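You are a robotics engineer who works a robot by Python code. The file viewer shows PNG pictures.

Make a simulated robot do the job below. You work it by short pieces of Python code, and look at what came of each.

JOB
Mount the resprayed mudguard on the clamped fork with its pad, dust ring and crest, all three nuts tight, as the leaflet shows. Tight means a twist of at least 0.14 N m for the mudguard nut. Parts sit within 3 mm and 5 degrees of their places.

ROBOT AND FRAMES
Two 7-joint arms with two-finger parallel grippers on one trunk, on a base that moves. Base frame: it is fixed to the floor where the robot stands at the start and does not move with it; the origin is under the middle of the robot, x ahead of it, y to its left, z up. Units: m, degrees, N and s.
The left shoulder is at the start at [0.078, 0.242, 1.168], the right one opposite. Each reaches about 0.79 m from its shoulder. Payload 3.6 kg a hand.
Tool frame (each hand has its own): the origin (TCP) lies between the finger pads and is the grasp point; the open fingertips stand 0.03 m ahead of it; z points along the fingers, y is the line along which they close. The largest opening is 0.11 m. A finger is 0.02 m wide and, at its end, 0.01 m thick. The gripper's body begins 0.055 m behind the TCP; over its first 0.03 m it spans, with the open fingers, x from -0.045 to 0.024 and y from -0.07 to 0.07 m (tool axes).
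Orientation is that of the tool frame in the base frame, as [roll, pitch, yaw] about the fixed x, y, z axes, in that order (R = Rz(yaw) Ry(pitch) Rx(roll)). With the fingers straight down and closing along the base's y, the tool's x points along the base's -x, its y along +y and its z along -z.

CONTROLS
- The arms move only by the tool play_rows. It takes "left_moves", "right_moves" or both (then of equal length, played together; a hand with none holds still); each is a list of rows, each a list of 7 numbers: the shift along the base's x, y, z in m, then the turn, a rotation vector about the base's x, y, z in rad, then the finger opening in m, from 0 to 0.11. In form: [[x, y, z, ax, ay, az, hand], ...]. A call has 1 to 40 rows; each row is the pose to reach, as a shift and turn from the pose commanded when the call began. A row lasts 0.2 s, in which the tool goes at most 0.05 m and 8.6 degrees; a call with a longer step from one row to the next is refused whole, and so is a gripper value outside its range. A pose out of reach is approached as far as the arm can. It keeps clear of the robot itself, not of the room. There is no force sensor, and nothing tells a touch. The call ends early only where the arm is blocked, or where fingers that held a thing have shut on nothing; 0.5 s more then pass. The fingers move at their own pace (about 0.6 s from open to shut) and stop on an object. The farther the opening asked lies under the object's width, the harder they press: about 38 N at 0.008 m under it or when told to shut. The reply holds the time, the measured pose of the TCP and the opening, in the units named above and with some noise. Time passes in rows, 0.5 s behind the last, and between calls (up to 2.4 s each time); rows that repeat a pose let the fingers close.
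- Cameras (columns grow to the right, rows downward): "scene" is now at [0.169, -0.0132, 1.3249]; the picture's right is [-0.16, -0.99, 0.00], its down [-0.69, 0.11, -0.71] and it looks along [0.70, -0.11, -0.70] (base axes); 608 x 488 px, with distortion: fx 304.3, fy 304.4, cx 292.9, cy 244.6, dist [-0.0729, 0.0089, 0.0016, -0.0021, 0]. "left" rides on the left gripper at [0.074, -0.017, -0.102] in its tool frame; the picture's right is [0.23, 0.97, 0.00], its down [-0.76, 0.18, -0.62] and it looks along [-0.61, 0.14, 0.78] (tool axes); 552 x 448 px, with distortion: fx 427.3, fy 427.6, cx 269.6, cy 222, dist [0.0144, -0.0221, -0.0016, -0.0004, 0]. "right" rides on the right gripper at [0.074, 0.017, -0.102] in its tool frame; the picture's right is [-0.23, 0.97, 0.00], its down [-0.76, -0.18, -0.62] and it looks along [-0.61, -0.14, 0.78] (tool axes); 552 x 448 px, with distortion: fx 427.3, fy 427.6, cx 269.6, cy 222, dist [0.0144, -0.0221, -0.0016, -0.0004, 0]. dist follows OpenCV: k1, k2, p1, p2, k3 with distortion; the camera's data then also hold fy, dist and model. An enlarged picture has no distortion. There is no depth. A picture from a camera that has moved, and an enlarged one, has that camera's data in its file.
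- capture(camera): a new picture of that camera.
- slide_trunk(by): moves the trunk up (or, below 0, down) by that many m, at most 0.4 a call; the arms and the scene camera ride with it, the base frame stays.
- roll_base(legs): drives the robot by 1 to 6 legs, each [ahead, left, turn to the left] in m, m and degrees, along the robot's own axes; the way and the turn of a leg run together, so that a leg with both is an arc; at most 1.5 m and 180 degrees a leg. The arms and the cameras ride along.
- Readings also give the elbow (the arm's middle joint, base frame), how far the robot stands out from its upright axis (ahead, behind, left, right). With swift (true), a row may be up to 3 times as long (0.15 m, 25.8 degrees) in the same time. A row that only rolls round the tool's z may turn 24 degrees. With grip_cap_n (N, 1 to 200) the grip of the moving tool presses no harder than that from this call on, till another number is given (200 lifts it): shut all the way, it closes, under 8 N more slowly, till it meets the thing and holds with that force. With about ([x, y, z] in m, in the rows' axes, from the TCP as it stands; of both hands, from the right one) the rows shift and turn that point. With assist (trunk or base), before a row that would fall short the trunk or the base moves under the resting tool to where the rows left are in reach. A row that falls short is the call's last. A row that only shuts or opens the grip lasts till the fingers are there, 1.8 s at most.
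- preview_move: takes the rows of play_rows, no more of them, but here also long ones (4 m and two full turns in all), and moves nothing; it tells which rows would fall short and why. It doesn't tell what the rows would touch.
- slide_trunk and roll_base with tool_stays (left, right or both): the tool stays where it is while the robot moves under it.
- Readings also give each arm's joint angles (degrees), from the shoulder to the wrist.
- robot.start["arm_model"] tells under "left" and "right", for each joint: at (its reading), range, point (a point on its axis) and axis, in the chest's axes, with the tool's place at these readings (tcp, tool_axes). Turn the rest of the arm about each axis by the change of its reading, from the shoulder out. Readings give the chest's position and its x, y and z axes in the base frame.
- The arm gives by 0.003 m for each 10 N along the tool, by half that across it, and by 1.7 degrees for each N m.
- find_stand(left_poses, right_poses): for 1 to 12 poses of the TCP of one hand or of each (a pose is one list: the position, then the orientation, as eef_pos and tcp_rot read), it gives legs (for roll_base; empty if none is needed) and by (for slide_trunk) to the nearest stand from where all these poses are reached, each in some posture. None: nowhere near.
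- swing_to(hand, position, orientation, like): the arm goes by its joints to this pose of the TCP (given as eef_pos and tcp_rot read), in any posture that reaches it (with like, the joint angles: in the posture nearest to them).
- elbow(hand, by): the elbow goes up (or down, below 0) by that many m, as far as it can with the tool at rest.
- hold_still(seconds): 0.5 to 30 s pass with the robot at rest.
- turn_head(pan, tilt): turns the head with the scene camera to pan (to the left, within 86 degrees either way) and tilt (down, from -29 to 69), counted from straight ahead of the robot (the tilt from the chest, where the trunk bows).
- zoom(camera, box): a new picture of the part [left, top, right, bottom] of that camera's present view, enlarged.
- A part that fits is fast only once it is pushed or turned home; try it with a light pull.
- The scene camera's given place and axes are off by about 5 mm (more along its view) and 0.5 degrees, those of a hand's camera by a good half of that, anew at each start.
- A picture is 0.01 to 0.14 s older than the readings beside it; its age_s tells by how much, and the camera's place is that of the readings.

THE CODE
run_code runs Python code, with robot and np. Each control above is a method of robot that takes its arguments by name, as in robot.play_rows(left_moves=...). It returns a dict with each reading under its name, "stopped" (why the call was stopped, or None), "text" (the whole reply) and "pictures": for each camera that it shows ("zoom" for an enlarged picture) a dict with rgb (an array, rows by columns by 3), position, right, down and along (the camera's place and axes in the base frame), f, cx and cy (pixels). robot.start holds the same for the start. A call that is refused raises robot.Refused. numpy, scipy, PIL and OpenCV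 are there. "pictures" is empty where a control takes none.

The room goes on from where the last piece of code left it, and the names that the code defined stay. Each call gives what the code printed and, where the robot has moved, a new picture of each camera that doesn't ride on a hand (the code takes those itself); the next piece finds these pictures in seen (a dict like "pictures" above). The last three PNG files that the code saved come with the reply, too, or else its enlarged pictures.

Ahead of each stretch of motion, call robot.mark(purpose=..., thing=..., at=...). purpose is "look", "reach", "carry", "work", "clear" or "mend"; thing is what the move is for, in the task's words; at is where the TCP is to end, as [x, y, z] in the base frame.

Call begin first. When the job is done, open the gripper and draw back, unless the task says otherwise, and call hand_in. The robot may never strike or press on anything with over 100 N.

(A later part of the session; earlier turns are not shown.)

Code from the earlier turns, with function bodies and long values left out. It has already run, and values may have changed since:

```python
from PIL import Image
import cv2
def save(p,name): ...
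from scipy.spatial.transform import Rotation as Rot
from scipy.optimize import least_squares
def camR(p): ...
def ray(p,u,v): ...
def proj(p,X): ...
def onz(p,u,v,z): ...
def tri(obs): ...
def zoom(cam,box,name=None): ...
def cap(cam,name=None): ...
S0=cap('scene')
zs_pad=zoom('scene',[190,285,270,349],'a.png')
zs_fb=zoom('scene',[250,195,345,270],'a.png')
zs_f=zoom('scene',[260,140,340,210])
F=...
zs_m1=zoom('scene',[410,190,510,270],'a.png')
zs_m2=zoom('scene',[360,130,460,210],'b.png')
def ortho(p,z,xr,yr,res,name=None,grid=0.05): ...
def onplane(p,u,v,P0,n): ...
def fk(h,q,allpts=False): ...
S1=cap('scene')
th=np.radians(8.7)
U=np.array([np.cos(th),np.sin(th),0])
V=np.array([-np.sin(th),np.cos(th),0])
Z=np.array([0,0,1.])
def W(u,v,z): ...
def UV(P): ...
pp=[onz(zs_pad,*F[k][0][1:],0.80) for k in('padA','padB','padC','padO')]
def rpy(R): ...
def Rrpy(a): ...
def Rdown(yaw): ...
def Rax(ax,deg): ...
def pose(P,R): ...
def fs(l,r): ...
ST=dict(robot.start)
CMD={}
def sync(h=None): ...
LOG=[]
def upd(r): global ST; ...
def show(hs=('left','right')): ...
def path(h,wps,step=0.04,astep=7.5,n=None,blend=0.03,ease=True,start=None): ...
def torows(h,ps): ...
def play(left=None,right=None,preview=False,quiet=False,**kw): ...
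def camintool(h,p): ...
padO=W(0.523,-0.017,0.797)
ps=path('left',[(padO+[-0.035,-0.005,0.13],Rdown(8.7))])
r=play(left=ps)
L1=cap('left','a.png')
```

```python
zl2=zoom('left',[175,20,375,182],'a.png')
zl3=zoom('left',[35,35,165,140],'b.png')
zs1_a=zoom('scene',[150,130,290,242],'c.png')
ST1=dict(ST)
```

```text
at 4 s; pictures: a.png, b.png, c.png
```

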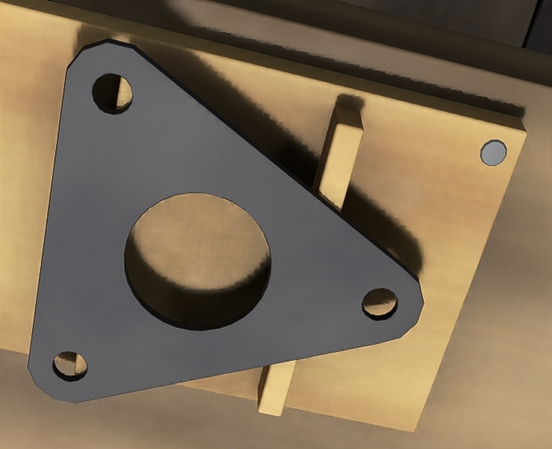

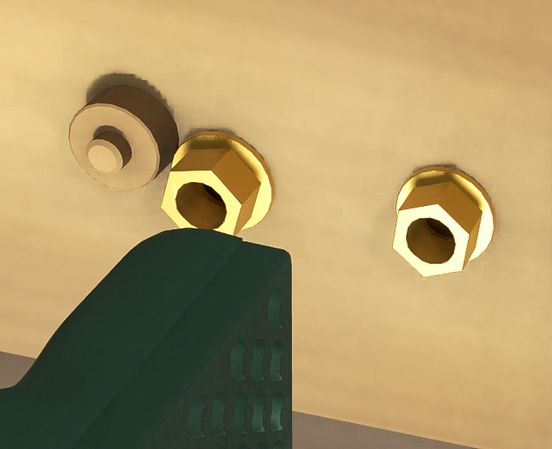

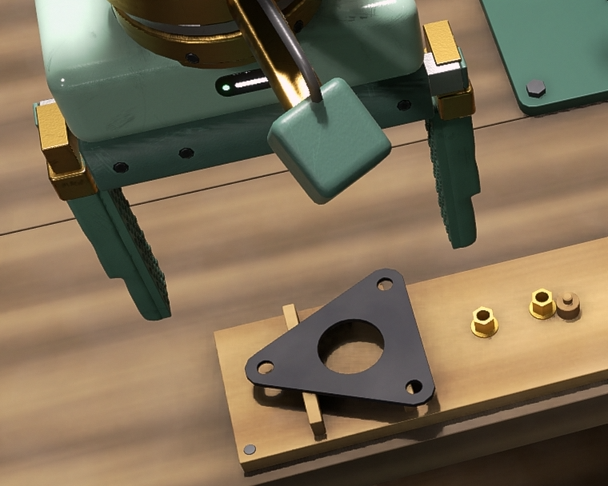

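```python
def zoom(cam,box,name=None):
    p=robot.zoom(camera=cam,box=[int(round(x)) for x in box])['pictures']['zoom']; p=dict(p); p['cam']=cam; p['st']=dict(ST)
    if name: save(p,name)
    return p
def cap(cam,name=None):
    p=dict(robot.capture(camera=cam)['pictures'][cam]); p['cam']=cam; p['st']=dict(ST)
    if name: save(p,name)
    return p
for n_,v_ in list(globals().items()):
    if isinstance(v_,dict) and 'rgb' in v_ and 'cam' not in v_:
        c={'zs':'scene','zl':'left','zr':'right'}.get(n_[:2]) or {'S':'scene','L':'left','R':'right'}.get(n_[0])
        if c: v_['cam']=c; v_['st']=ST1 if n_ in('zl2','zl3','zs1_a','L1') else dict(robot.start)
def add(k,p,u,v): F.setdefault(k,[]).append((p,u,v))
for k,uv in dict(padA=(379.8,303.5),padB=(70,366.5),padC=(112.3,93.8),padO=(198,261.5),screwL=(493.6,152.7)).items(): add(k,zl2,*uv)
for k,uv in dict(peg1=(105,156.5),nut2=(200.8,206.5),nut1=(430.5,241)).items(): add(k,zl3,*uv)
for k,uv in dict(padA=(265,367.5),padB=(384.5,284.8),padC=(414,386.5),padO=(351.3,346.5),screwL=(250,449.7),nut1=(484,315.5),nut2=(542.5,297),peg1=(567.5,297.5),boltNL=(536,87)).items(): add(k,zs1_a,*uv)
CAL={c:np.zeros(6) for c in('scene','left','right')}
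def cor(p,cal=None):
    c=(cal or CAL)[p['cam']]; R=camR(p); q=dict(p); R2=R@Rot.from_rotvec(c[:3]).as_matrix()
    q['position']=np.array(p['position'])+R@c[3:]; q['right'],q['down'],q['along']=R2.T; return q
def nxy(p,u,v):
    o,d=ray(p,u,v); c=camR(p).T@d; return c[:2]/c[2]
PT={}
def BA(verbose=True,extra=None):
    keys=[k for k in F if len(F[k])>1]; cams=list(CAL)
    obs=[(i,cams.index(p['cam']),np.array(p['position']),camR(p),nxy(p,u,v)) for i,k in enumerate(keys) for p,u,v in F[k]]
    I=np.array([o[0] for o in obs]); C=np.array([o[1] for o in obs]); O=np.array([o[2] for o in obs]); Rm=np.array([o[3] for o in obs]); N=np.array([o[4] for o in obs])
    x0=np.concatenate([CAL[c] for c in cams]+[tri([(cor(p),u,v) for p,u,v in F[k]])[0] for k in keys])
    sg=np.array([[.006]*3+[.004,.004,.007],[.0035]*3+[.002,.002,.0035],[.0035]*3+[.002,.002,.0035]])
    def res(x,raw=False):
        cal=x[:18].reshape(3,6); X=x[18:].reshape(-1,3)
        c=np.einsum('nij,ni->nj',Rm,X[I]-O)-cal[C,3:]; c=Rot.from_rotvec(cal[C,:3]).inv().apply(c)
        e=(c[:,:2]/c[:,2:]-N)*c[:,2:]
        if raw: return e
        r=[(e/np.hypot(0.0002,0.0004*c[:,2:])).ravel(),(cal/sg).ravel()]
        if extra: r.append(extra(dict(zip(cams,cal)),dict(zip(keys,X))))
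        return np.concatenate(r)
    s=least_squares(res,x0,x_scale=0.001,loss='soft_l1',f_scale=2)
    cov=np.linalg.inv(s.jac.T@s.jac); sd=np.sqrt(np.diag(cov))
    for i,c in enumerate(cams):
        CAL[c]=s.x[6*i:6*i+6]
        if verbose: print(c,np.degrees(CAL[c][:3]).round(2),(CAL[c][3:]*1000).round(1),'sd',np.degrees(sd[6*i:6*i+3]).round(2),(sd[6*i+3:6*i+6]*1000).round(1))
    e=np.linalg.norm(res(s.x,True),axis=1)*1000
    for i,k in enumerate(keys):
        PT[k]=s.x[18+3*i:21+3*i]
        if verbose: print(k,PT[k],'sd',(sd[18+3*i:21+3*i]*1000).round(1),'res',e[I==i].round(1))
BA()
for k in('padA','padB','padC','padO','screwL','nut1'): print(k,tri([o for o in F[k] if o[0]['cam']=='left']))
def toolpts(p,h,pts): return np.array(p['st'][h+'_eef_pos'])+np.array(pts)@Rrpy(p['st'][h+'_tcp_rot']).T
def draw(p,polys,name,col=(0,255,255),dots=None):
    im=np.ascontiguousarray(np.asarray(p['rgb']).astype(np.uint8)).copy()
    for P in polys: cv2.polylines(im,[np.round(proj(p,P)*16).astype(np.int32)],False,col,1,cv2.LINE_AA,4)
    if dots is not None:
        for uv in proj(p,dots): cv2.circle(im,tuple(int(x) for x in np.round(uv*16)),24,(255,0,255),-1,cv2.LINE_AA,4)
    if name: Image.fromarray(im).save(name)
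    return im
def fingerpolys(p,h):
    w=p['st'][h+'_width']/2
    return [toolpts(p,h,[[.01,s*w,-.04],[.01,s*w,.03],[-.01,s*w,.03],[-.01,s*w,-.04]]) for s in(1,-1)]
zlf1=zoom('left',[0,70,200,232]); zlf2=zoom('left',[352,150,552,312])
draw(zlf1,fingerpolys(zlf1,'left'),'a.png'); draw(zlf2,fingerpolys(zlf2,'left'),'b.png'); draw(cor(zs1_a),fingerpolys(zs1_a,'left'),'c.png');
```

```text
scene [-0.35  0.55 -0.45] [-1.6 -2.1 -6. ] sd [0.15 0.15 0.04] [2.  1.8 0.7]
left [ 0.14  0.12 -0.16] [ 1.  -1.1  0.1] sd [0.06 0.05 0.12] [1.6 1.5 1.6]
right [-0.4   0.01  0.09] [-0.9  1.1  0.2] sd [0.17 0.15 0.09] [1.6 1.7 1.4]
boltNL [ 0.6945 -0.0517  0.7714] sd [3.3 1.6 4. ] res [0.1 0.  0. ]
boltFL [ 0.792  -0.0371  0.7708] sd [3.  1.6 3.6] res [0.2 0.1 0.1]
boltNR [ 0.7165 -0.1982  0.7716] sd [2.7 1.8 3.5] res [0.3 0.2]
boltFR [ 0.8138 -0.1836  0.771 ] sd [3.4 1.8 3.9] res [0.1 0.1]
screwL [0.4802 0.1133 0.7706] sd [1.3 1.5 2.3] res [0.1 0.2 0.1 0.1]
screwR [ 0.6205 -0.3639  0.7722] sd [2.3 2.2 3.5] res [0.2 0.1]
peg1 [ 0.5394 -0.049   0.7813] sd [1.7 1.5 2.8] res [0.3 0.5 0.2 0.2 0.2]
peg2 [ 0.5458 -0.0935  0.782 ] sd [1.7 1.6 2.9] res [0.3 0.3]
peg3 [ 0.553  -0.138   0.7817] sd [1.8 1.6 2.9] res [0.1 0.1]
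nut1 [ 0.5354 -0.0057  0.78  ] sd [1.7 1.5 2.8] res [0.1 0.1 0.1 0.  0.4]
nut2 [ 0.5424 -0.0362  0.7801] sd [1.7 1.5 2.8] res [0.2 0.3 0.2 0.1 0.3]
nut3 [ 0.5449 -0.1232  0.7827] sd [1.7 1.6 2.9] res [0.2 0.1]
padA [0.5163 0.1016 0.785 ] sd [1.4 1.5 2.4] res [0.1 0.1 0.1 0.2]
padB [0.5582 0.0412 0.7845] sd [1.9 1.5 3. ] res [0.1 0.1 0.1 0.3]
padC [0.4947 0.0315 0.7853] sd [1.5 1.5 2.6] res [0.2 0.1 0.1 0.1]
padO [0.5221 0.06   0.7855] sd [1.6 1.5 2.6] res [0.1 0.5 0.2 0.1]
ring [ 0.5611 -0.1971  0.7874] sd [1.8 1.6 3. ] res [0.2 0.1]
studR [ 0.7114 -0.1482  0.9741] sd [2.3 1.5 2.5] res [0.2 0.2]
studRb [ 0.7114 -0.148   0.9603] sd [2.3 1.5 2.5] res [0.2 0.2]
studLb [ 0.7332 -0.0784  0.9599] sd [2.4 1.5 2.5] res [0.2 0.1]
padA (array([0.5172, 0.1002, 0.7885]), [0.1, 0.1])
padB (array([0.5559, 0.04  , 0.7927]), [0.1, 0.1])
padC (array([0.4945, 0.0308, 0.7915]), [0.1, 0.1])
padO (array([0.5217, 0.0588, 0.7918]), [0.4, 0.4])
screwL (array([0.4815, 0.1119, 0.7743]), [0.1, 0.1])
nut1 (array([ 0.5325, -0.0054,  0.79  ]), [0.2, 0.2])
at 4 s; pictures: a.png, b.png, c.png
```

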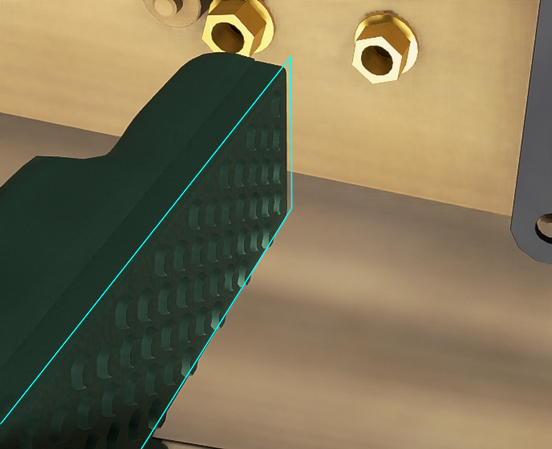

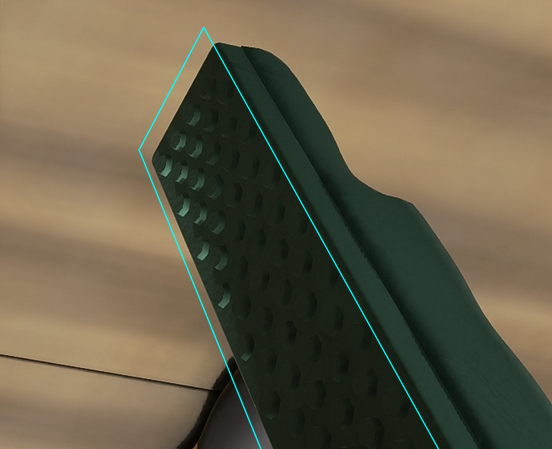

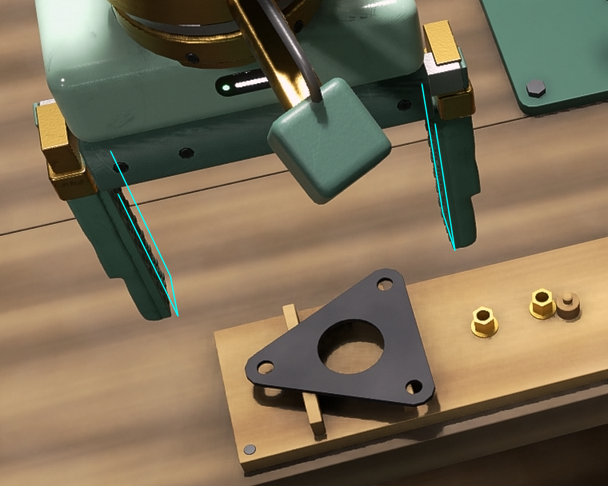

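```python
q=cor(zl2)
for uv in [(423,302),(47,210),(65,75),(28,365),(124.5,260),(271.5,263),(92.5,94),(132,94)]: print(uv,UV(onz(q,*uv,0.785)-PT['padO'])*1000)
zrf1=zoom('right',[0,150,200,312],'b.png'); zrf2=zoom('right',[352,60,552,222],'c.png')
padG=PT['padO']+0.009*V; padG[2]=0.785
robot.mark(purpose='reach',thing='pad',at=list(padG+[0,0,0.024]))
r=play(left=path('left',[(padG+[-0.001,-0.001,0.055],Rdown(8.8),0.102)]))
L2=cap('left','a.png'); print(camintool('left',L2))
```

```text
(423, 302) [-2.1613 51.3799 -0.507 ]
(47, 210) [ -4.0815 -33.8272  -0.507 ]
(65, 75) [-32.7971 -33.691   -0.507 ]
(28, 365) [ 34.4846 -33.6306  -0.507 ]
(124.5, 260) [  3.38   -15.8209  -0.507 ]
(271.5, 263) [-3.4008 15.8867 -0.507 ]
(92.5, 94) [-30.3911 -27.8118  -0.507 ]
(132, 94) [-32.2261 -20.0559  -0.507 ]
t 5.6 stopped None
left [0.5218, 0.0679, 0.8403] [179.9, -0.1, -171.3] w 0.1029 q [96.0, 15.6, -111.1, 80.8, 113.4, -80.4, 97.3] err mm [2.  0.  0.3] deg [ 0.08  0.11 -0.1 ]
(array([ 0.0735, -0.0165, -0.1015]), array([[ 0.2268, -0.7628, -0.6056],
       [ 0.9739,  0.1766,  0.1423],
       [-0.0016, -0.6221,  0.783 ]]))
at 6 s; pictures: scene, b.png, c.png, a.png
```

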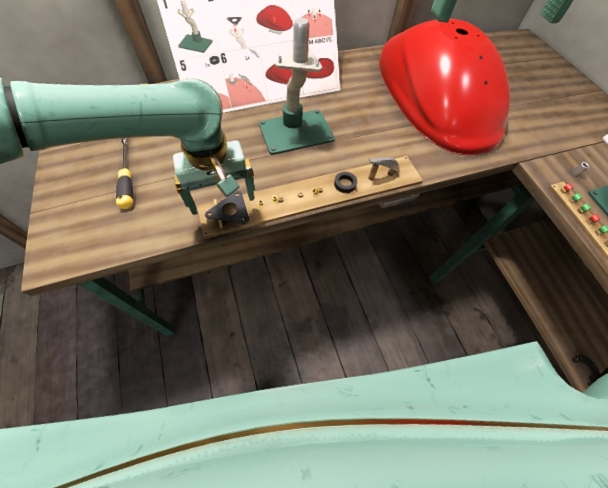

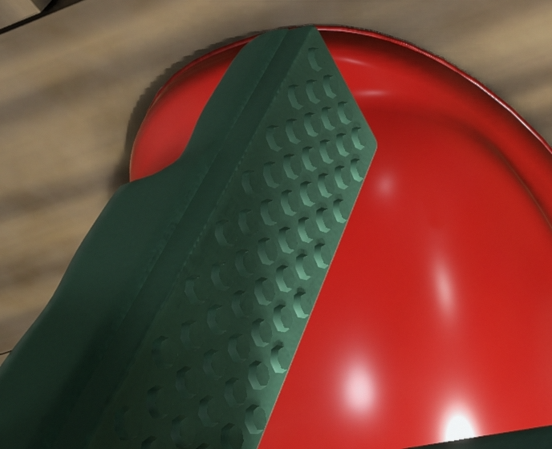

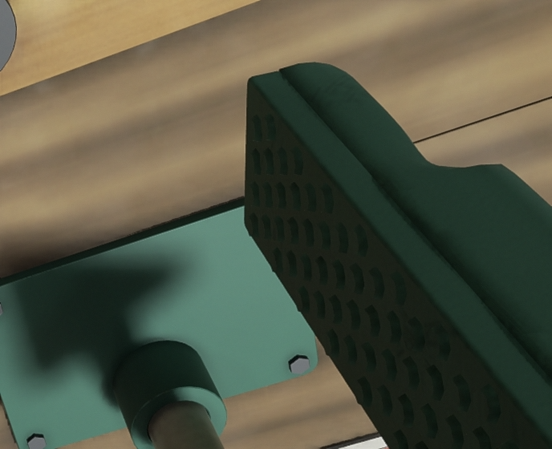

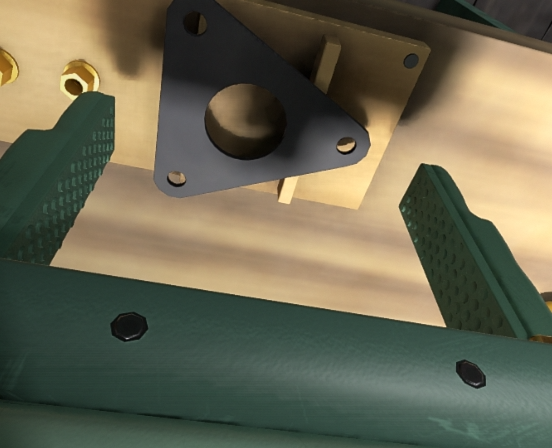

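```python
for k,uv in dict(padA=(346.3,145),padB=(177,179),padC=(195,22.8),padO=(245.7,121.7),screwL=(410.8,61),nut1=(74,87)).items(): add(k,L2,*uv)
BA()
KR={}; KT={}
def fitK(h,obs):
    Rs=[];ts=[];seen_=set()
    for v_ in [o[0] for k in F for o in F[k]]+[o[0] for o in obs]:
        if v_['cam']==h and tuple(v_['st'][h+'_eef_pos']) not in seen_:
            seen_.add(tuple(v_['st'][h+'_eef_pos'])); R=Rrpy(v_['st'][h+'_tcp_rot']); q=cor(v_)
            Rs.append(R.T@camR(q)); ts.append(R.T@(q['position']-v_['st'][h+'_eef_pos']))
    KR[h]=Rot.from_matrix(Rs).mean().as_matrix()
    def res(x):
        out=[]
        for p,u,v,sx,sy in obs:
            X=np.array([sx*x[3],sy*(0.055+x[4]),0.0295]); c=KR[h].T@(X-x[:3]); out+=list((c[:2]/c[2]-nxy(p,u,v))*c[2]/0.0003)
        return out+[(x[4]-0.0007)/0.0004]+list((x[:3]-np.mean(ts,0))/0.002)
    s=least_squares(res,list(np.mean(ts,0))+[0.0095,0.0007],x_scale=0.001); KT[h]=s.x[:3]
    print(h,'K',s.x,'from readings',np.mean(ts,0),s.fun.round(1))
FO={'left':[(zlf1,289,66,1,-1),(zlf1,287,209,-1,-1),(zlf2,216,41,1,1),(zlf2,152,160,-1,1)],
    'right':[(zrf1,314,25,1,-1),(zrf1,378,147,-1,-1),(zrf2,247,78,1,1),(zrf2,245,225,-1,1)]}
for h in FO: fitK(h,FO[h])
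def tool(p):
    q=cor(p); h=p['cam']; R=camR(q)@KR[h].T; return q['position']-R@KT[h],R
def intool(p,X):
    P,R=tool(p); return (np.array(X)-P)@R
P_,R_=tool(L2); print(P_,rpy(R_),CMD['left'][0])
for k in('padA','padB','padC','padO'): print(k,intool(L2,PT[k])*1000)
```

```text
scene [-0.42  0.53 -0.46] [-1.9 -3.1 -5.7] sd [0.14 0.15 0.04] [2.  1.7 0.6]
left [ 0.16  0.2  -0.12] [ 0.6 -0.4  1.2] sd [0.04 0.04 0.11] [1.4 1.4 1.5]
right [-0.4  -0.03  0.09] [-0.5  1.8  1. ] sd [0.17 0.15 0.09] [1.6 1.7 1.3]
boltNL [ 0.6967 -0.0513  0.7691] sd [3.  1.5 3.6] res [0.1 0.1 0. ]
boltFL [ 0.7947 -0.0366  0.7684] sd [2.6 1.5 3.1] res [0.2 0.1 0. ]
boltNR [ 0.7187 -0.1983  0.7694] sd [2.4 1.6 3.1] res [0.3 0.2]
boltFR [ 0.8166 -0.1837  0.7686] sd [3.  1.7 3.4] res [0.1 0.1]
screwL [0.4815 0.1141 0.7689] sd [1.2 1.4 2. ] res [0.1 0.2 0.1 0.1 0. ]
screwR [ 0.6223 -0.3645  0.7703] sd [2.1 2.  3.1] res [0.1 0.1]
peg1 [ 0.5409 -0.0487  0.7797] sd [1.5 1.4 2.4] res [0.3 0.4 0.2 0.2 0.3]
peg2 [ 0.5473 -0.0934  0.7803] sd [1.6 1.4 2.5] res [0.3 0.3]
peg3 [ 0.5546 -0.1379  0.78  ] sd [1.6 1.5 2.5] res [0.1 0.1]
nut1 [ 0.5371 -0.0052  0.778 ] sd [1.5 1.4 2.3] res [0.1 0.1 0.1 0.2 0.4 0.2]
nut2 [ 0.5439 -0.0359  0.7784] sd [1.5 1.4 2.4] res [0.2 0.5 0.2 0.2 0.2]
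nut3 [ 0.5464 -0.1231  0.7809] sd [1.6 1.4 2.5] res [0.2 0.1]
padA [0.5176 0.1024 0.7835] sd [1.3 1.4 2. ] res [0.1 0.  0.1 0.2 0.1]
padB [0.5602 0.0419 0.7822] sd [1.7 1.4 2.6] res [0.1 0.3 0.2 0.2 0.3]
padC [0.4958 0.0321 0.7842] sd [1.3 1.4 2.2] res [0.2 0.2 0.1 0.2 0.2]
padO [0.5232 0.0605 0.7843] sd [1.4 1.4 2.3] res [0.1 0.7 0.1 0.2 0.3]
ring [ 0.5627 -0.1972  0.7857] sd [1.6 1.5 2.6] res [0.2 0.1]
studR [ 0.7133 -0.1481  0.973 ] sd [2.2 1.4 2.2] res [0.3 0.2]
studRb [ 0.7134 -0.148   0.9591] sd [2.1 1.4 2.2] res [0.2 0.1]
studLb [ 0.7353 -0.0781  0.9586] sd [2.2 1.4 2.2] res [0.2 0.1]
left K [ 0.0719 -0.0174 -0.1008  0.0095  0.0007] from readings [ 0.0723 -0.0154 -0.1007] [-0.6 -0.1  0.3  0.9 -0.1  0.1  0.2 -0.9 -0.1 -0.2 -1.  -0.1]
right K [ 0.0727  0.015  -0.1012  0.0097  0.0008] from readings [ 0.0726  0.015  -0.1028] [-0.  -0.  -0.  -0.9  0.2  0.  -0.2  0.8  0.3  0.1  0.   0.8]
[0.52   0.0694 0.8397] [ 179.8264   -0.1865 -171.3323] [0.5198 0.0679 0.84  ]
padA [-2.7567 32.8496 56.2431]
padB [-35.7906 -33.3741  57.2786]
padC [ 29.4303 -33.3351  55.494 ]
padO [-1.9801 -9.3541 55.2877]
at 6 s; pictures: none, as the robot has not moved
```

```python
G=CMD['left'][0]+0.0028*U-0.0003*V-0.032*Z
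robot.mark(purpose='reach',thing='pad',at=list(G))
ps=path('left',[(G,)],n=3); ps+=[[G,ps[-1][1],0.07]]
r=play(left=ps,grip_cap_n=25)
L3=cap('left','a.png'); print(tool(L3)[0])
if 0.078<ST['left_width']<0.09:
    robot.mark(purpose='carry',thing='pad',at=[0.742,-0.11,0.99])
    r=play(left=path('left',[(G+0.05*Z,),(np.array([0.48,0.12,1.10]),)]))
    L4=cap('left','b.png'); print(tool(L4)[0])
```

```text
t 8.1 stopped None
left [0.5222, 0.0685, 0.808] [180.0, 0.1, -171.1] w 0.0846 q [92.0, 14.3, -111.5, 77.2, 109.8, -77.7, 95.7] err mm [-0.4  0.5  0. ] deg [ 0.02 -0.1   0.1 ]
[0.5221 0.0696 0.8077]
t 10.6 stopped None
left [0.4807, 0.1214, 1.1] [180.0, 0.1, -171.1] w 0.0846 q [128.2, 29.3, -105.8, 98.3, 147.0, -103.8, 106.1] err mm [0.7 1.4 0. ] deg [ 0.02 -0.1   0.1 ]
[0.4798 0.1225 1.0987]
at 11 s; pictures: scene, a.png, b.png
```

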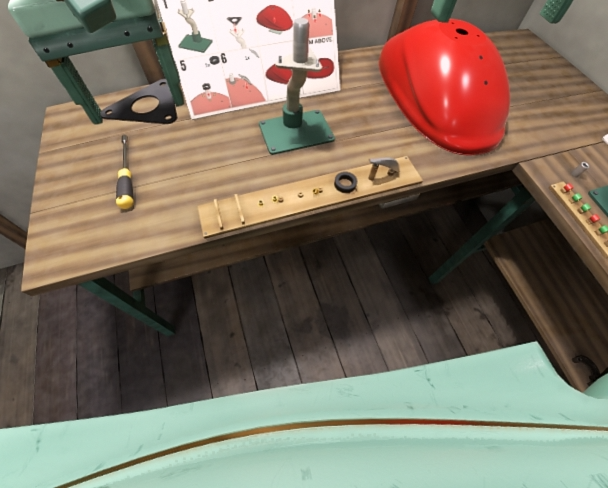

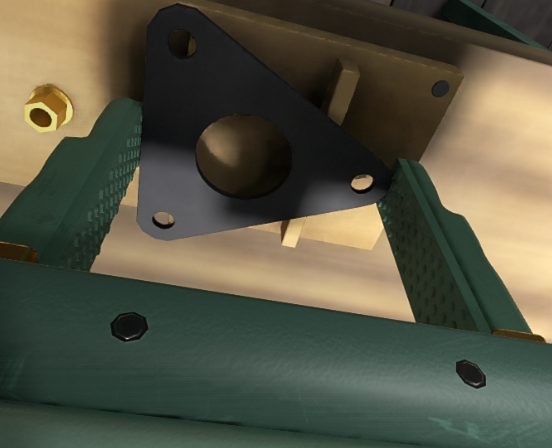

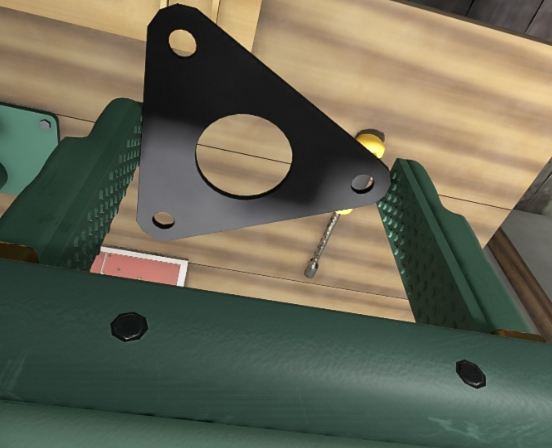

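```python
robot.mark(purpose='carry',thing='pad',at=[0.742,-0.11,0.99])
r=upd(robot.roll_base(legs=[[0.23,-0.26,0]])); print(r['text']); sync()
L5=cap('left','a.png'); R1=cap('right','b.png'); S2=cap('scene')
print(tool(L5)[0],tool(R1)[0],S2['position'])
```

```text
time: 14.7
left_eef_pos: [0.7112, -0.1374, 1.1001]
left_tcp_rot: [179.9, 0.1, -171.0]
left_width: 0.0846
left_joint angles: [128.2, 29.2, -105.8, 98.2, 147.0, -103.8, 106.1]
left_elbow: [0.5622, 0.1097, 1.2995]
right_eef_pos: [0.6659, -0.5104, 1.2025]
right_tcp_rot: [179.9, -0.2, -179.9]
right_width: 0.1097
right_joint angles: [143.7, 48.9, -106.1, 102.5, -103.4, 127.1, -172.5]
right_elbow: [0.4785, -0.7173, 1.3237]
trunk travel left (down, up): [-0.284, 0.479]
robot x, y, heading: [0.2286, -0.2566, 0.3]
stands out: [0.535, 0.325, 0.439, 0.531]
chest position: [0.2888, -0.26, 1.1715]
chest axes: [[0.9867, 0.0016, -0.1625], [-0.0016, 1.0, -0.0001], [0.1625, 0.0003, 0.9867]]
head pan, tilt: [-8.9, 61.9]
[ 0.7102 -0.137   1.0993] [ 0.6661 -0.5094  1.2037] [ 0.3811 -0.27    1.3021]
at 15 s; pictures: scene, a.png, b.png
```

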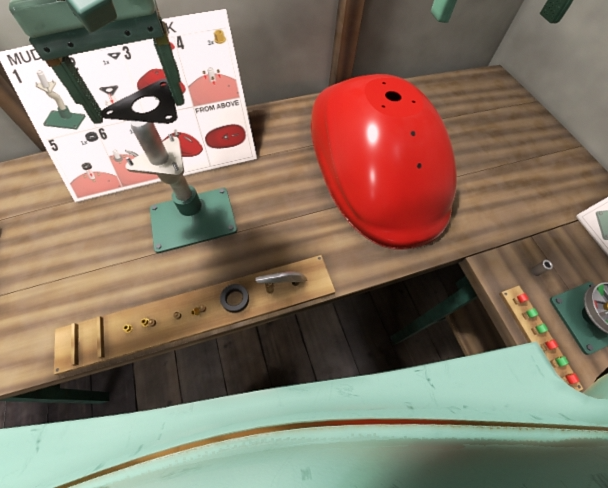

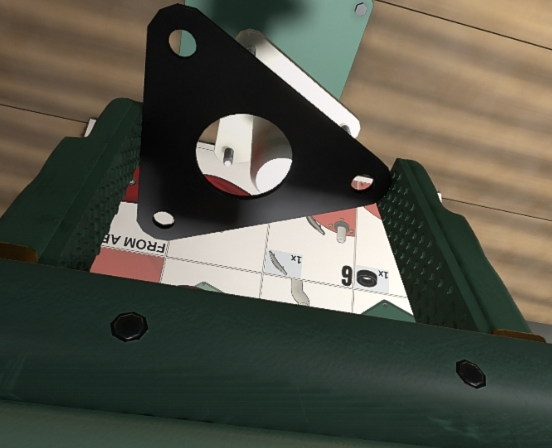

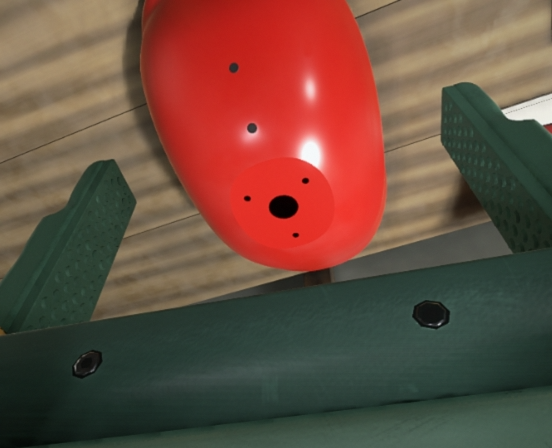

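```python
zs2_f=zoom('scene',[90,80,215,180],'a.png')
zl5=zoom('left',[190,15,400,200],'b.png')
zs2_b=zoom('scene',[140,110,265,260],'c.png')
```

```text
at 15 s; pictures: a.png, b.png, c.png
```

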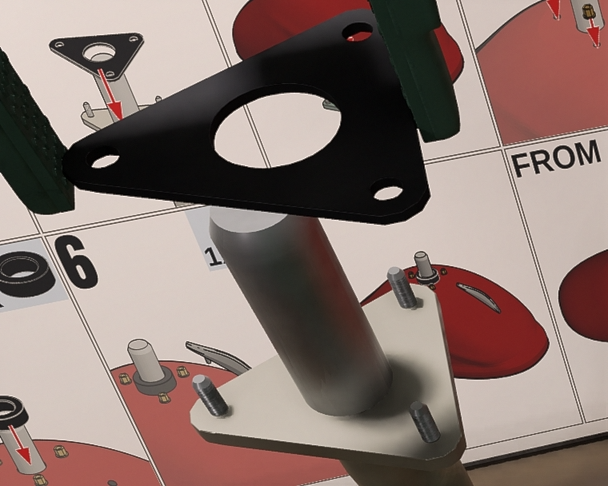

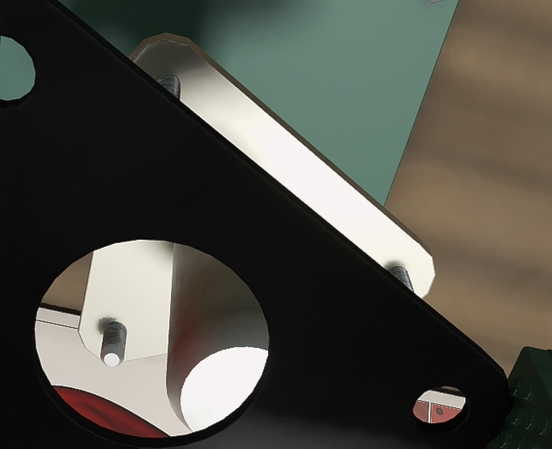

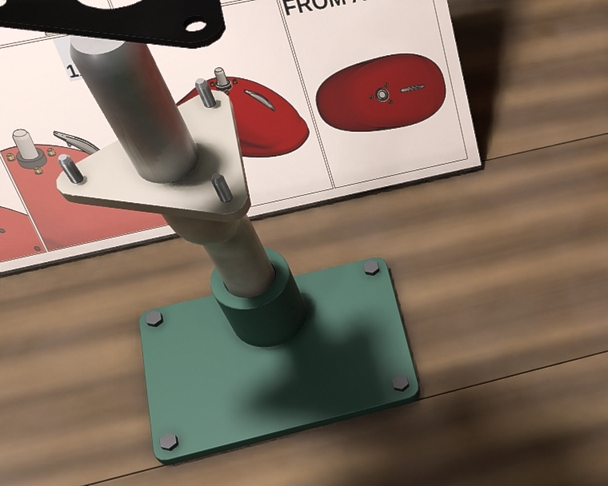

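```python
zs2_m=zoom('scene',[345,70,470,175],'a.png')
zr1_m=zoom('right',[160,50,400,250],'b.png')
zs2_t=zoom('scene',[110,270,260,360],'c.png')
```

```text
at 15 s; pictures: a.png, b.png, c.png
```

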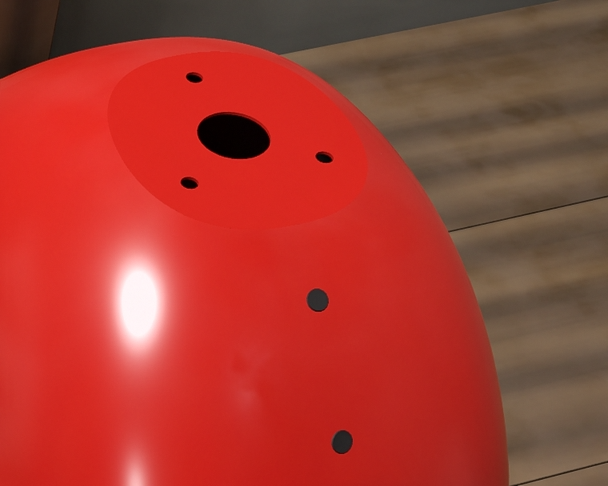

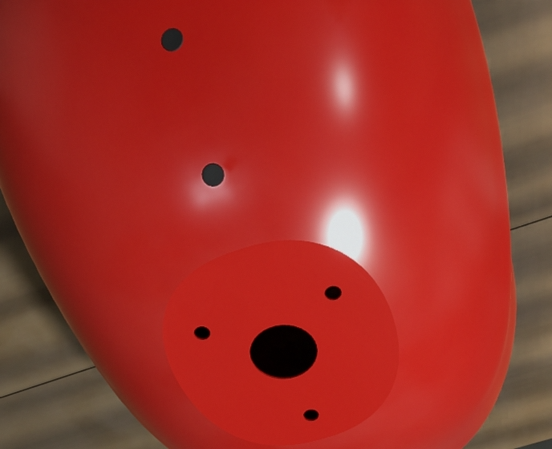

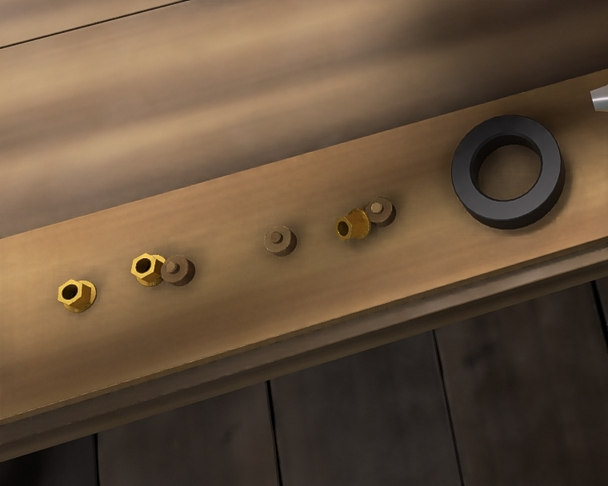

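```python
for k,uv in dict(studR=(418,409),studL=(200,381),studF=(394.5,273),studRb=(430.5,437),studLb=(219,411),studFb=(408,304),
   hA=(104.5,158),hB=(357.5,31),hC=(387,189),hO=(277.5,126)).items(): add(k,zs2_f,*uv)
add('studL',zs_f,169,243.5); add('tube',zs_f,300.5,53.5)
add('studF',zl5,111.5,359.5); add('studFb',zl5,114.5,330); add('studRb',zl5,168,86); add('studLb',zl5,399,275)
for k,uv in dict(hA=(362.3,183.3),hB=(163.7,219.7),hC=(182.3,43.3),hO=(244,156.7),boltNL=(360,9.5)).items(): add(k,L5,*uv)
for k,uv in dict(boltNL=(168,441),boltFL=(154,317),boltFR=(371.5,267),boltNR=(400.5,383)).items(): add(k,zs2_b,*uv)
for k,uv in dict(nut1=(70,292),nut2=(143,266),peg1=(172,266.5),peg2=(276.5,237),peg3=(376.7,208),nut3=(342.5,229),ring=(506.5,167)).items(): add(k,zs2_t,*uv)
for k,uv in dict(mA=(194,77),mB=(324.3,157),mC=(189.3,182.5),mO=(233.7,135.3),g1=(317.7,300),g2=(342.3,441.7)).items(): add(k,zs2_m,*uv)
for k,uv in dict(mA=(311,415),mB=(202,333),mC=(333,293),mO=(283.7,352),g1=(213,174.7),g2=(171.7,40)).items(): add(k,zr1_m,*uv)
for k,uv in dict(mB=(573.5,140.3),mC=(455.5,157.8),mO=(482.7,125.5)).items(): add(k,zs_m2,*uv)
add('g2',zs_m1,344,26.7)
add('screwL',L3,440.5,88.5); add('nut1',L3,40.5,118)
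BA()
for h in FO: fitK(h,FO[h])
for a,b in (('hA','studL'),('hB','studF'),('hC','studR')): print(a,(PT[b]-PT[a])*1000, intool(L5,PT[a])*1000)
for k in('mA','mB','mC','mO','g1','g2','studL','studF','studR'): print(k,UV(PT[k]))
```

```text
scene [-0.32  0.49 -0.47] [-1.9 -4.3 -5.9] sd [0.06 0.03 0.03] [1.2 1.1 0.5]
left [0.08 0.23 0.05] [-0.1  1.5 -0.9] sd [0.03 0.03 0.06] [1.1 1.  0.8]
right [-0.6   0.09  0.13] [-0.6  1.3 -0.9] sd [0.09 0.07 0.05] [1.3 1.1 0.7]
boltNL [ 0.6962 -0.0512  0.7733] sd [0.9 1.2 0.9] res [0.2 0.1 0.3 0.8 0.6]
boltFL [ 0.7931 -0.0364  0.7737] sd [1.1 1.3 0.9] res [0.4 0.4 0.2 0.2]
boltNR [ 0.7178 -0.1973  0.7741] sd [1.1 1.3 1.2] res [0.4 0.2 0.2]
boltFR [ 0.8153 -0.1827  0.7734] sd [1.2 1.3 1.3] res [0.  0.2 0.2]
screwL [0.4823 0.114  0.772 ] sd [0.9 1.2 1. ] res [0.1 0.4 0.2 0.4 0.2 0.3]
screwR [ 0.622  -0.3629  0.7745] sd [1.1 1.4 1.5] res [0. 0.]
peg1 [ 0.5407 -0.0485  0.7837] sd [0.8 1.2 0.7] res [0.4 0.5 0.3 0.1 0.3 0.3]
peg2 [ 0.5474 -0.093   0.7839] sd [0.9 1.2 1. ] res [0.5 0.4 0.3]
peg3 [ 0.5542 -0.1373  0.7844] sd [0.9 1.2 1. ] res [0.1 0.1 0.2]
nut1 [ 0.5369 -0.005   0.7822] sd [0.8 1.2 0.7] res [0.  0.1 0.2 0.4 0.5 0.1 0.2 0.6]
nut2 [ 0.5435 -0.0357  0.7829] sd [0.8 1.2 0.7] res [0.3 0.6 0.2 0.2 0.2 0.2]
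nut3 [ 0.5463 -0.1225  0.7851] sd [0.8 1.2 0.9] res [0.1 0.  0.1]
padA [0.5186 0.1023 0.786 ] sd [1.  1.2 1.2] res [0.2 0.2 0.  0.1 0.1]
padB [0.5607 0.0417 0.7853] sd [1.3 1.2 1.9] res [0.  0.1 0.2 0.3 0.1]
padC [0.4961 0.032  0.7878] sd [0.9 1.2 1.2] res [0.2 0.4 0.2 0.1 0.2]
padO [0.524  0.0604 0.7871] sd [1.1 1.2 1.5] res [0.  0.9 0.1 0.2 0.4]
ring [ 0.5627 -0.1965  0.7893] sd [0.9 1.2 1. ] res [0.1 0.3 0.2]
studR [ 0.7123 -0.1475  0.9762] sd [1.  1.2 0.9] res [0.5 0.  0.3]
studRb [ 0.7128 -0.1472  0.9623] sd [0.8 1.2 0.8] res [0.3 0.  0.2 0.1]
studLb [ 0.7339 -0.0774  0.9625] sd [0.8 1.2 0.8] res [0.4 0.3 0.1 0.2]
studL [ 0.7342 -0.0775  0.9762] sd [1.1 1.3 0.9] res [0.2 0.3]
studF [ 0.777  -0.1375  0.9748] sd [1.  1.2 1. ] res [0.3 0.2]
studFb [ 0.7757 -0.138   0.9623] sd [1.  1.2 1.1] res [0.4 0.3]
hA [ 0.7059 -0.1047  1.0781] sd [0.9 1.3 0.8] res [0.1 0.1]
hB [ 0.747  -0.1648  1.0792] sd [1.1 1.2 0.8] res [0.1 0.1]
hC [ 0.6842 -0.1748  1.0785] sd [0.9 1.2 0.7] res [0.2 0.1]
hO [ 0.7111 -0.1466  1.079 ] sd [0.9 1.2 0.8] res [0.2 0.1]
mA [ 0.9051 -0.5357  0.942 ] sd [1.2 1.3 1.1] res [0.2 0.1]
mB [ 0.8434 -0.5757  0.9425] sd [1.  1.3 1. ] res [0.1 0.1 0.3]
mC [ 0.8355 -0.5124  0.9424] sd [0.9 1.2 1. ] res [0.1 0.  0.2]
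mO [ 0.8631 -0.541   0.9423] sd [1.  1.2 1. ] res [0.1 0.1 0.2]
g1 [ 0.7727 -0.5525  0.9299] sd [1.  1.2 1.1] res [0.1 0.1]
g2 [ 0.7241 -0.5592  0.8967] sd [0.9 1.2 1. ] res [0.1 0.3 0.8]
left K [ 0.0723 -0.0177 -0.1012  0.0095  0.0009] from readings [ 0.0719 -0.0166 -0.1034] [-0.6  0.3  0.4  1.4 -0.1 -0.4  0.2 -1.4  0.4  0.2 -0.6  1.1]
right K [ 0.0734  0.0149 -0.1014  0.0098  0.001 ] from readings [ 0.074   0.0156 -0.1039] [-0.  -0.1  0.1 -1.   0.2  0.1 -0.3  0.9  0.7 -0.3 -0.3  1.3]
hA [  28.2712   27.1793 -101.9396] [-0.0905 32.9257 23.7091]
hB [  30.057    27.3335 -104.3876] [-31.1594 -32.938   22.5858]
hC [  28.0515   27.3022 -102.2846] [ 32.3816 -32.9177  23.1728]
mA [ 0.8137 -0.6665  0.942 ]
mB [ 0.7466 -0.6967  0.9425]
mC [ 0.7484 -0.6329  0.9424]
mO [ 0.7714 -0.6653  0.9423]
g1 [ 0.6803 -0.6631  0.9299]
g2 [ 0.6312 -0.6623  0.8967]
studL [ 0.714  -0.1876  0.9762]
studF [ 0.7473 -0.2534  0.9748]
studR [ 0.6818 -0.2535  0.9762]
at 15 s; pictures: none, as the robot has not moved
```

```python
def circ(c,r,n=48,ax=None):
    a=np.linspace(0,2*np.pi,n+1); e1,e2=(np.array([1.,0,0]),np.array([0,1.,0])) if ax is None else (lambda z:(lambda e:(e,np.cross(z,e)))(np.cross(z,[0.3,0.9,0.1])/np.linalg.norm(np.cross(z,[0.3,0.9,0.1]))))(np.array(ax)/np.linalg.norm(ax))
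    return np.array(c)+r*(np.outer(np.cos(a),e1)+np.outer(np.sin(a),e2))
hT={k:intool(L5,PT[k]) for k in('hA','hB','hC','hO')}
FO_=(PT['studLb']+PT['studFb']+PT['studRb'])/3+0.002*V; print(FO_)
padEnd=CMD['left'][0]+np.array([0.0285,0.0272,0.970-1.0785])
robot.mark(purpose='carry',thing='pad',at=list(padEnd))
r=play(left=path('left',[(padEnd+[0,0,0.073],)],n=4))
L6=cap('left'); zl6=zoom('left',[130,0,420,245]); zs3=zoom('scene',[90,90,215,190])
P_,R_=tool(L6); print(P_+R_@hT['hO'])
polys=[circ(FO_+[0,0,0.071],0.0122),circ(FO_,0.015),circ(P_+R_@hT['hO'],0.0162)]
draw(cor(zl6),polys,'a.png',dots=[PT[k] for k in('studL','studF','studR')]); draw(cor(zs3),polys,'b.png',dots=[PT[k] for k in('studL','studF','studR')]);
```

```text
[ 0.7405 -0.1189  0.9624]
t 16.0 stopped None
left [0.7392, -0.1109, 1.0639] [179.9, 0.1, -171.1] w 0.0846 q [122.6, 31.7, -106.4, 95.0, 141.0, -102.4, 100.4] err mm [-0.5 -0.7 -0.7] deg [-0.  -0.  -0.1]
[ 0.739  -0.1197  1.0444]
at 16 s; pictures: scene, a.png, b.png
```

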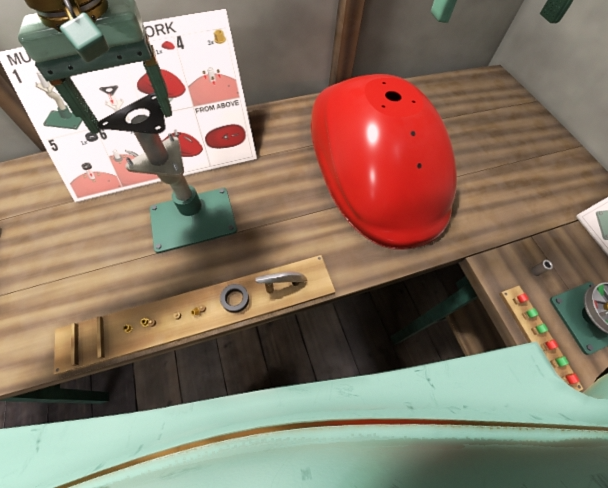

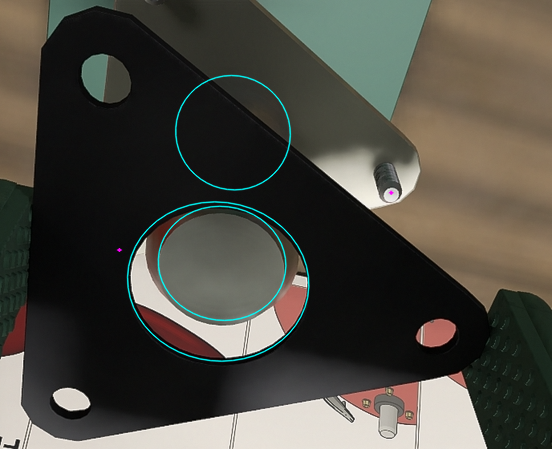

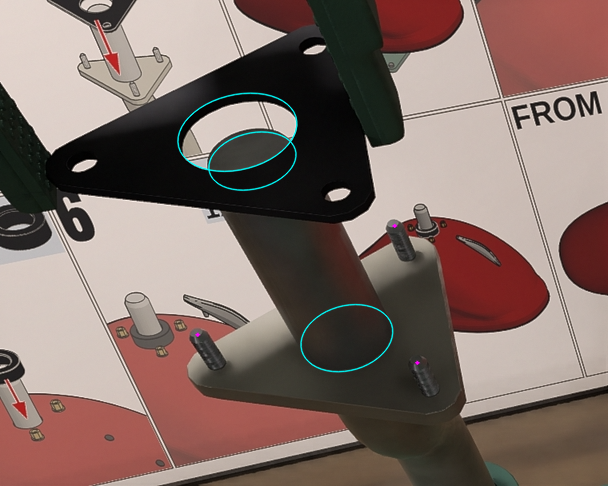

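```python
padEnd=padEnd+np.array([0.0012,0.0007,-0.0008])
robot.mark(purpose='carry',thing='pad',at=list(padEnd))
r=play(left=path('left',[(padEnd+[0,0,0.070],),(padEnd,)],step=0.015,blend=0.002))
L7=cap('left','a.png'); zs4=zoom('scene',[95,110,220,210],'b.png')
P_,R_=tool(L7); print(P_+R_@hT['hO'])
```

```text
t 17.6 stopped None
left [0.7418, -0.11, 0.9898] [180.0, 0.1, -171.0] w 0.0846 q [114.0, 32.2, -107.7, 96.9, 129.7, -94.7, 99.2] err mm [ 0.9 -0.5 -1. ] deg [-0.1  -0.02 -0.  ]
[ 0.7412 -0.1192  0.9701]
at 18 s; pictures: scene, a.png, b.png
```

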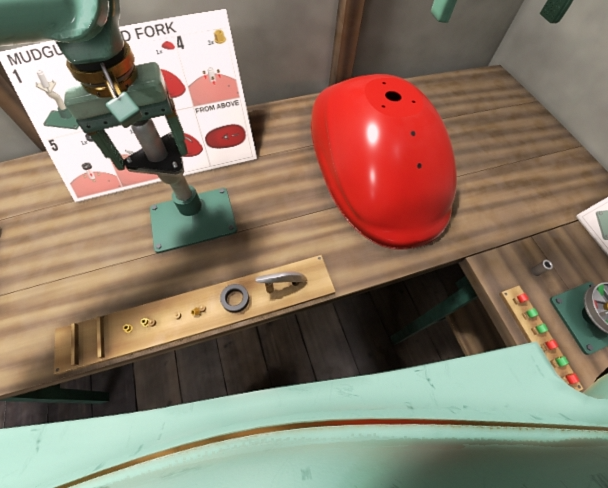

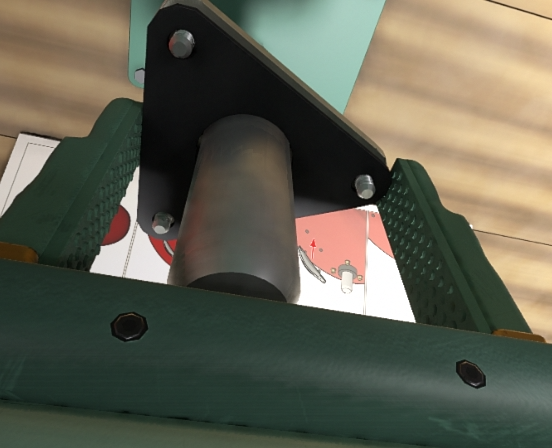

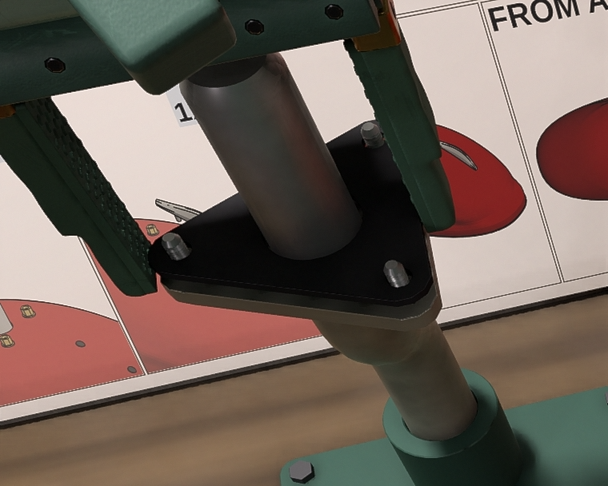

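```python
R_=CMD['left'][1]
robot.mark(purpose='clear',thing='pad',at=list(padEnd+[0,0,0.105]))
ps=[[padEnd-0.001*Z,R_,0.07],[padEnd-0.001*Z,R_,0.097]]
ps+=path('left',[(padEnd+[0,0,0.105],)],start=ps[-1])
r=play(left=ps)
L8=cap('left','a.png'); zs5=zoom('scene',[110,115,200,187],'b.png'); S3=cap('scene'); zs3_m=zoom('scene',[270,65,500,255],'c.png')
```

```text
t 19.6 stopped None
left [0.7404, -0.1089, 1.0956] [179.9, 0.1, -171.0] w 0.0966 q [126.1, 30.9, -106.2, 92.4, 146.1, -106.0, 100.3] err mm [-0.5  0.6 -0.2] deg [0. 0. 0.]
at 20 s; pictures: scene, a.png, b.png, c.png
```

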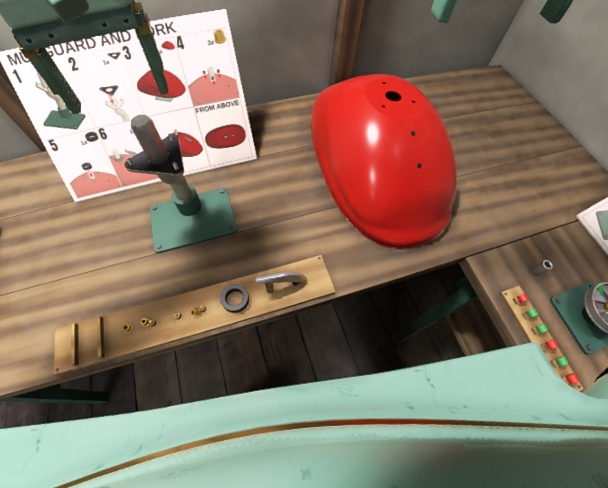

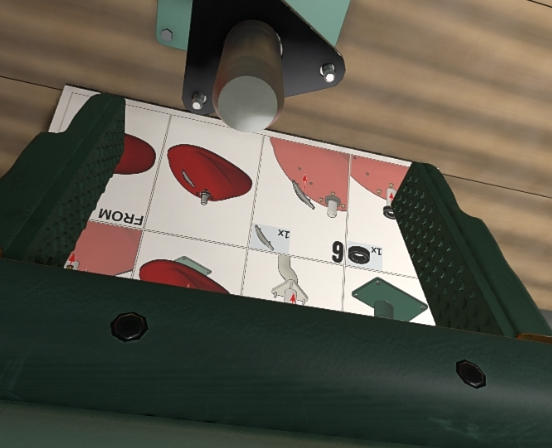

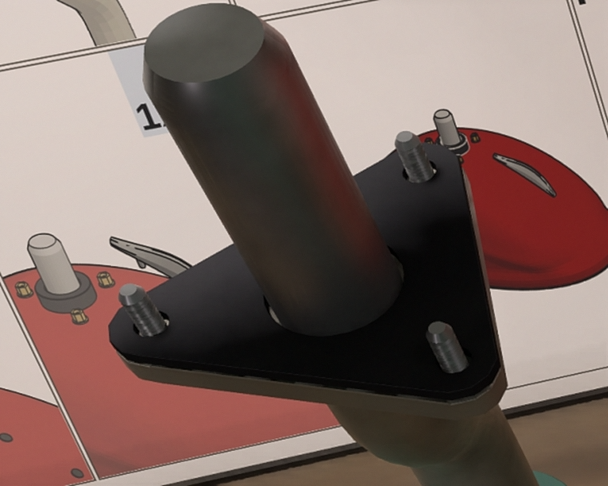

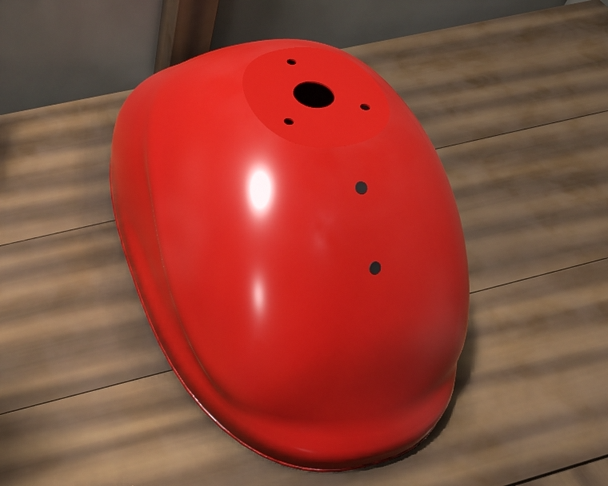

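```python
add('tube',zs5,205.5,43); add('tube',L8,246.5,100.5)
for z in (0.755,0.76,0.765,0.77):
    a=UV([onz(cor(zs_fb),*uv,z) for uv in [(0,448.5),(608,313.5)]]); b=UV([onz(cor(zs2_b),*uv,z) for uv in [(88,486),(608,352)]]); c=UV([onz(cor(L1),*uv,z) for uv in [(62,229.5),(428,291)]])
    print(z,a[:,:2].ravel(),b[:,:2].ravel(),c[:,:2].ravel())
ZT=0.764
mO=PT['mO'].copy(); ma=(PT['mA']-(PT['g1']+PT['g2'])/2); ma[2]=0; ma/=np.linalg.norm(ma); mb=np.cross(Z,ma); print(np.degrees(np.arctan2(ma[1],ma[0])))
def orthoM(p,z,res=0.001,ar=(-0.29,0.29),br=(-0.2,0.2),O=None,A=None):
    O=mO if O is None else O; A=ma if A is None else A; B=np.cross(Z,A)
    a=np.arange(ar[1],ar[0],-res); b=np.arange(br[1],br[0],-res); Aa,Bb=np.meshgrid(a,b,indexing='ij')
    Pw=O+np.outer(Aa.ravel(),A)+np.outer(Bb.ravel(),B); Pw[:,2]=z
    uv=proj(cor(p),Pw).reshape(len(a),len(b),2).astype(np.float32)
    im=cv2.remap(np.asarray(p['rgb']).astype(np.uint8),uv[...,0],uv[...,1],cv2.INTER_CUBIC)
    for ga in np.arange(-0.25,0.26,0.05):
        for gb in np.arange(-0.15,0.16,0.05):
            cv2.circle(im,(int(round((br[1]-gb)/res)),int(round((ar[1]-ga)/res))),3 if abs(ga)+abs(gb)<1e-6 else 1,(0,255,255),-1)
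    return im
Image.fromarray(np.hstack([orthoM(zs3_m,ZT+0.002),orthoM(S0,ZT+0.002),orthoM(R1,ZT+0.002)])).save('a.png')
zs3_l=zoom('scene',[195,112,255,160],'b.png')
zl8=zoom('left',[155,125,265,214]); Image.fromarray(np.asarray(zl8['rgb']).astype(np.uint8)[::-1,::-1]).save('c.png')
```

```text
0.755 [ 0.677  -0.0932  0.6762 -0.3551] [ 0.6746 -0.0982  0.6745 -0.4441] [ 0.6772 -0.1484  0.6776  0.1848]
0.76 [ 0.6725 -0.0927  0.6718 -0.3523] [ 0.6715 -0.1002  0.6715 -0.443 ] [ 0.6725 -0.1463  0.6729  0.1809]
0.765 [ 0.6681 -0.0922  0.6673 -0.3496] [ 0.6685 -0.1023  0.6684 -0.4419] [ 0.6678 -0.1442  0.6682  0.177 ]
0.77 [ 0.6636 -0.0917  0.6629 -0.3468] [ 0.6654 -0.1043  0.6654 -0.4408] [ 0.6631 -0.1421  0.6635  0.1731]
7.325238480402379
at 20 s; pictures: a.png, b.png, c.png
```

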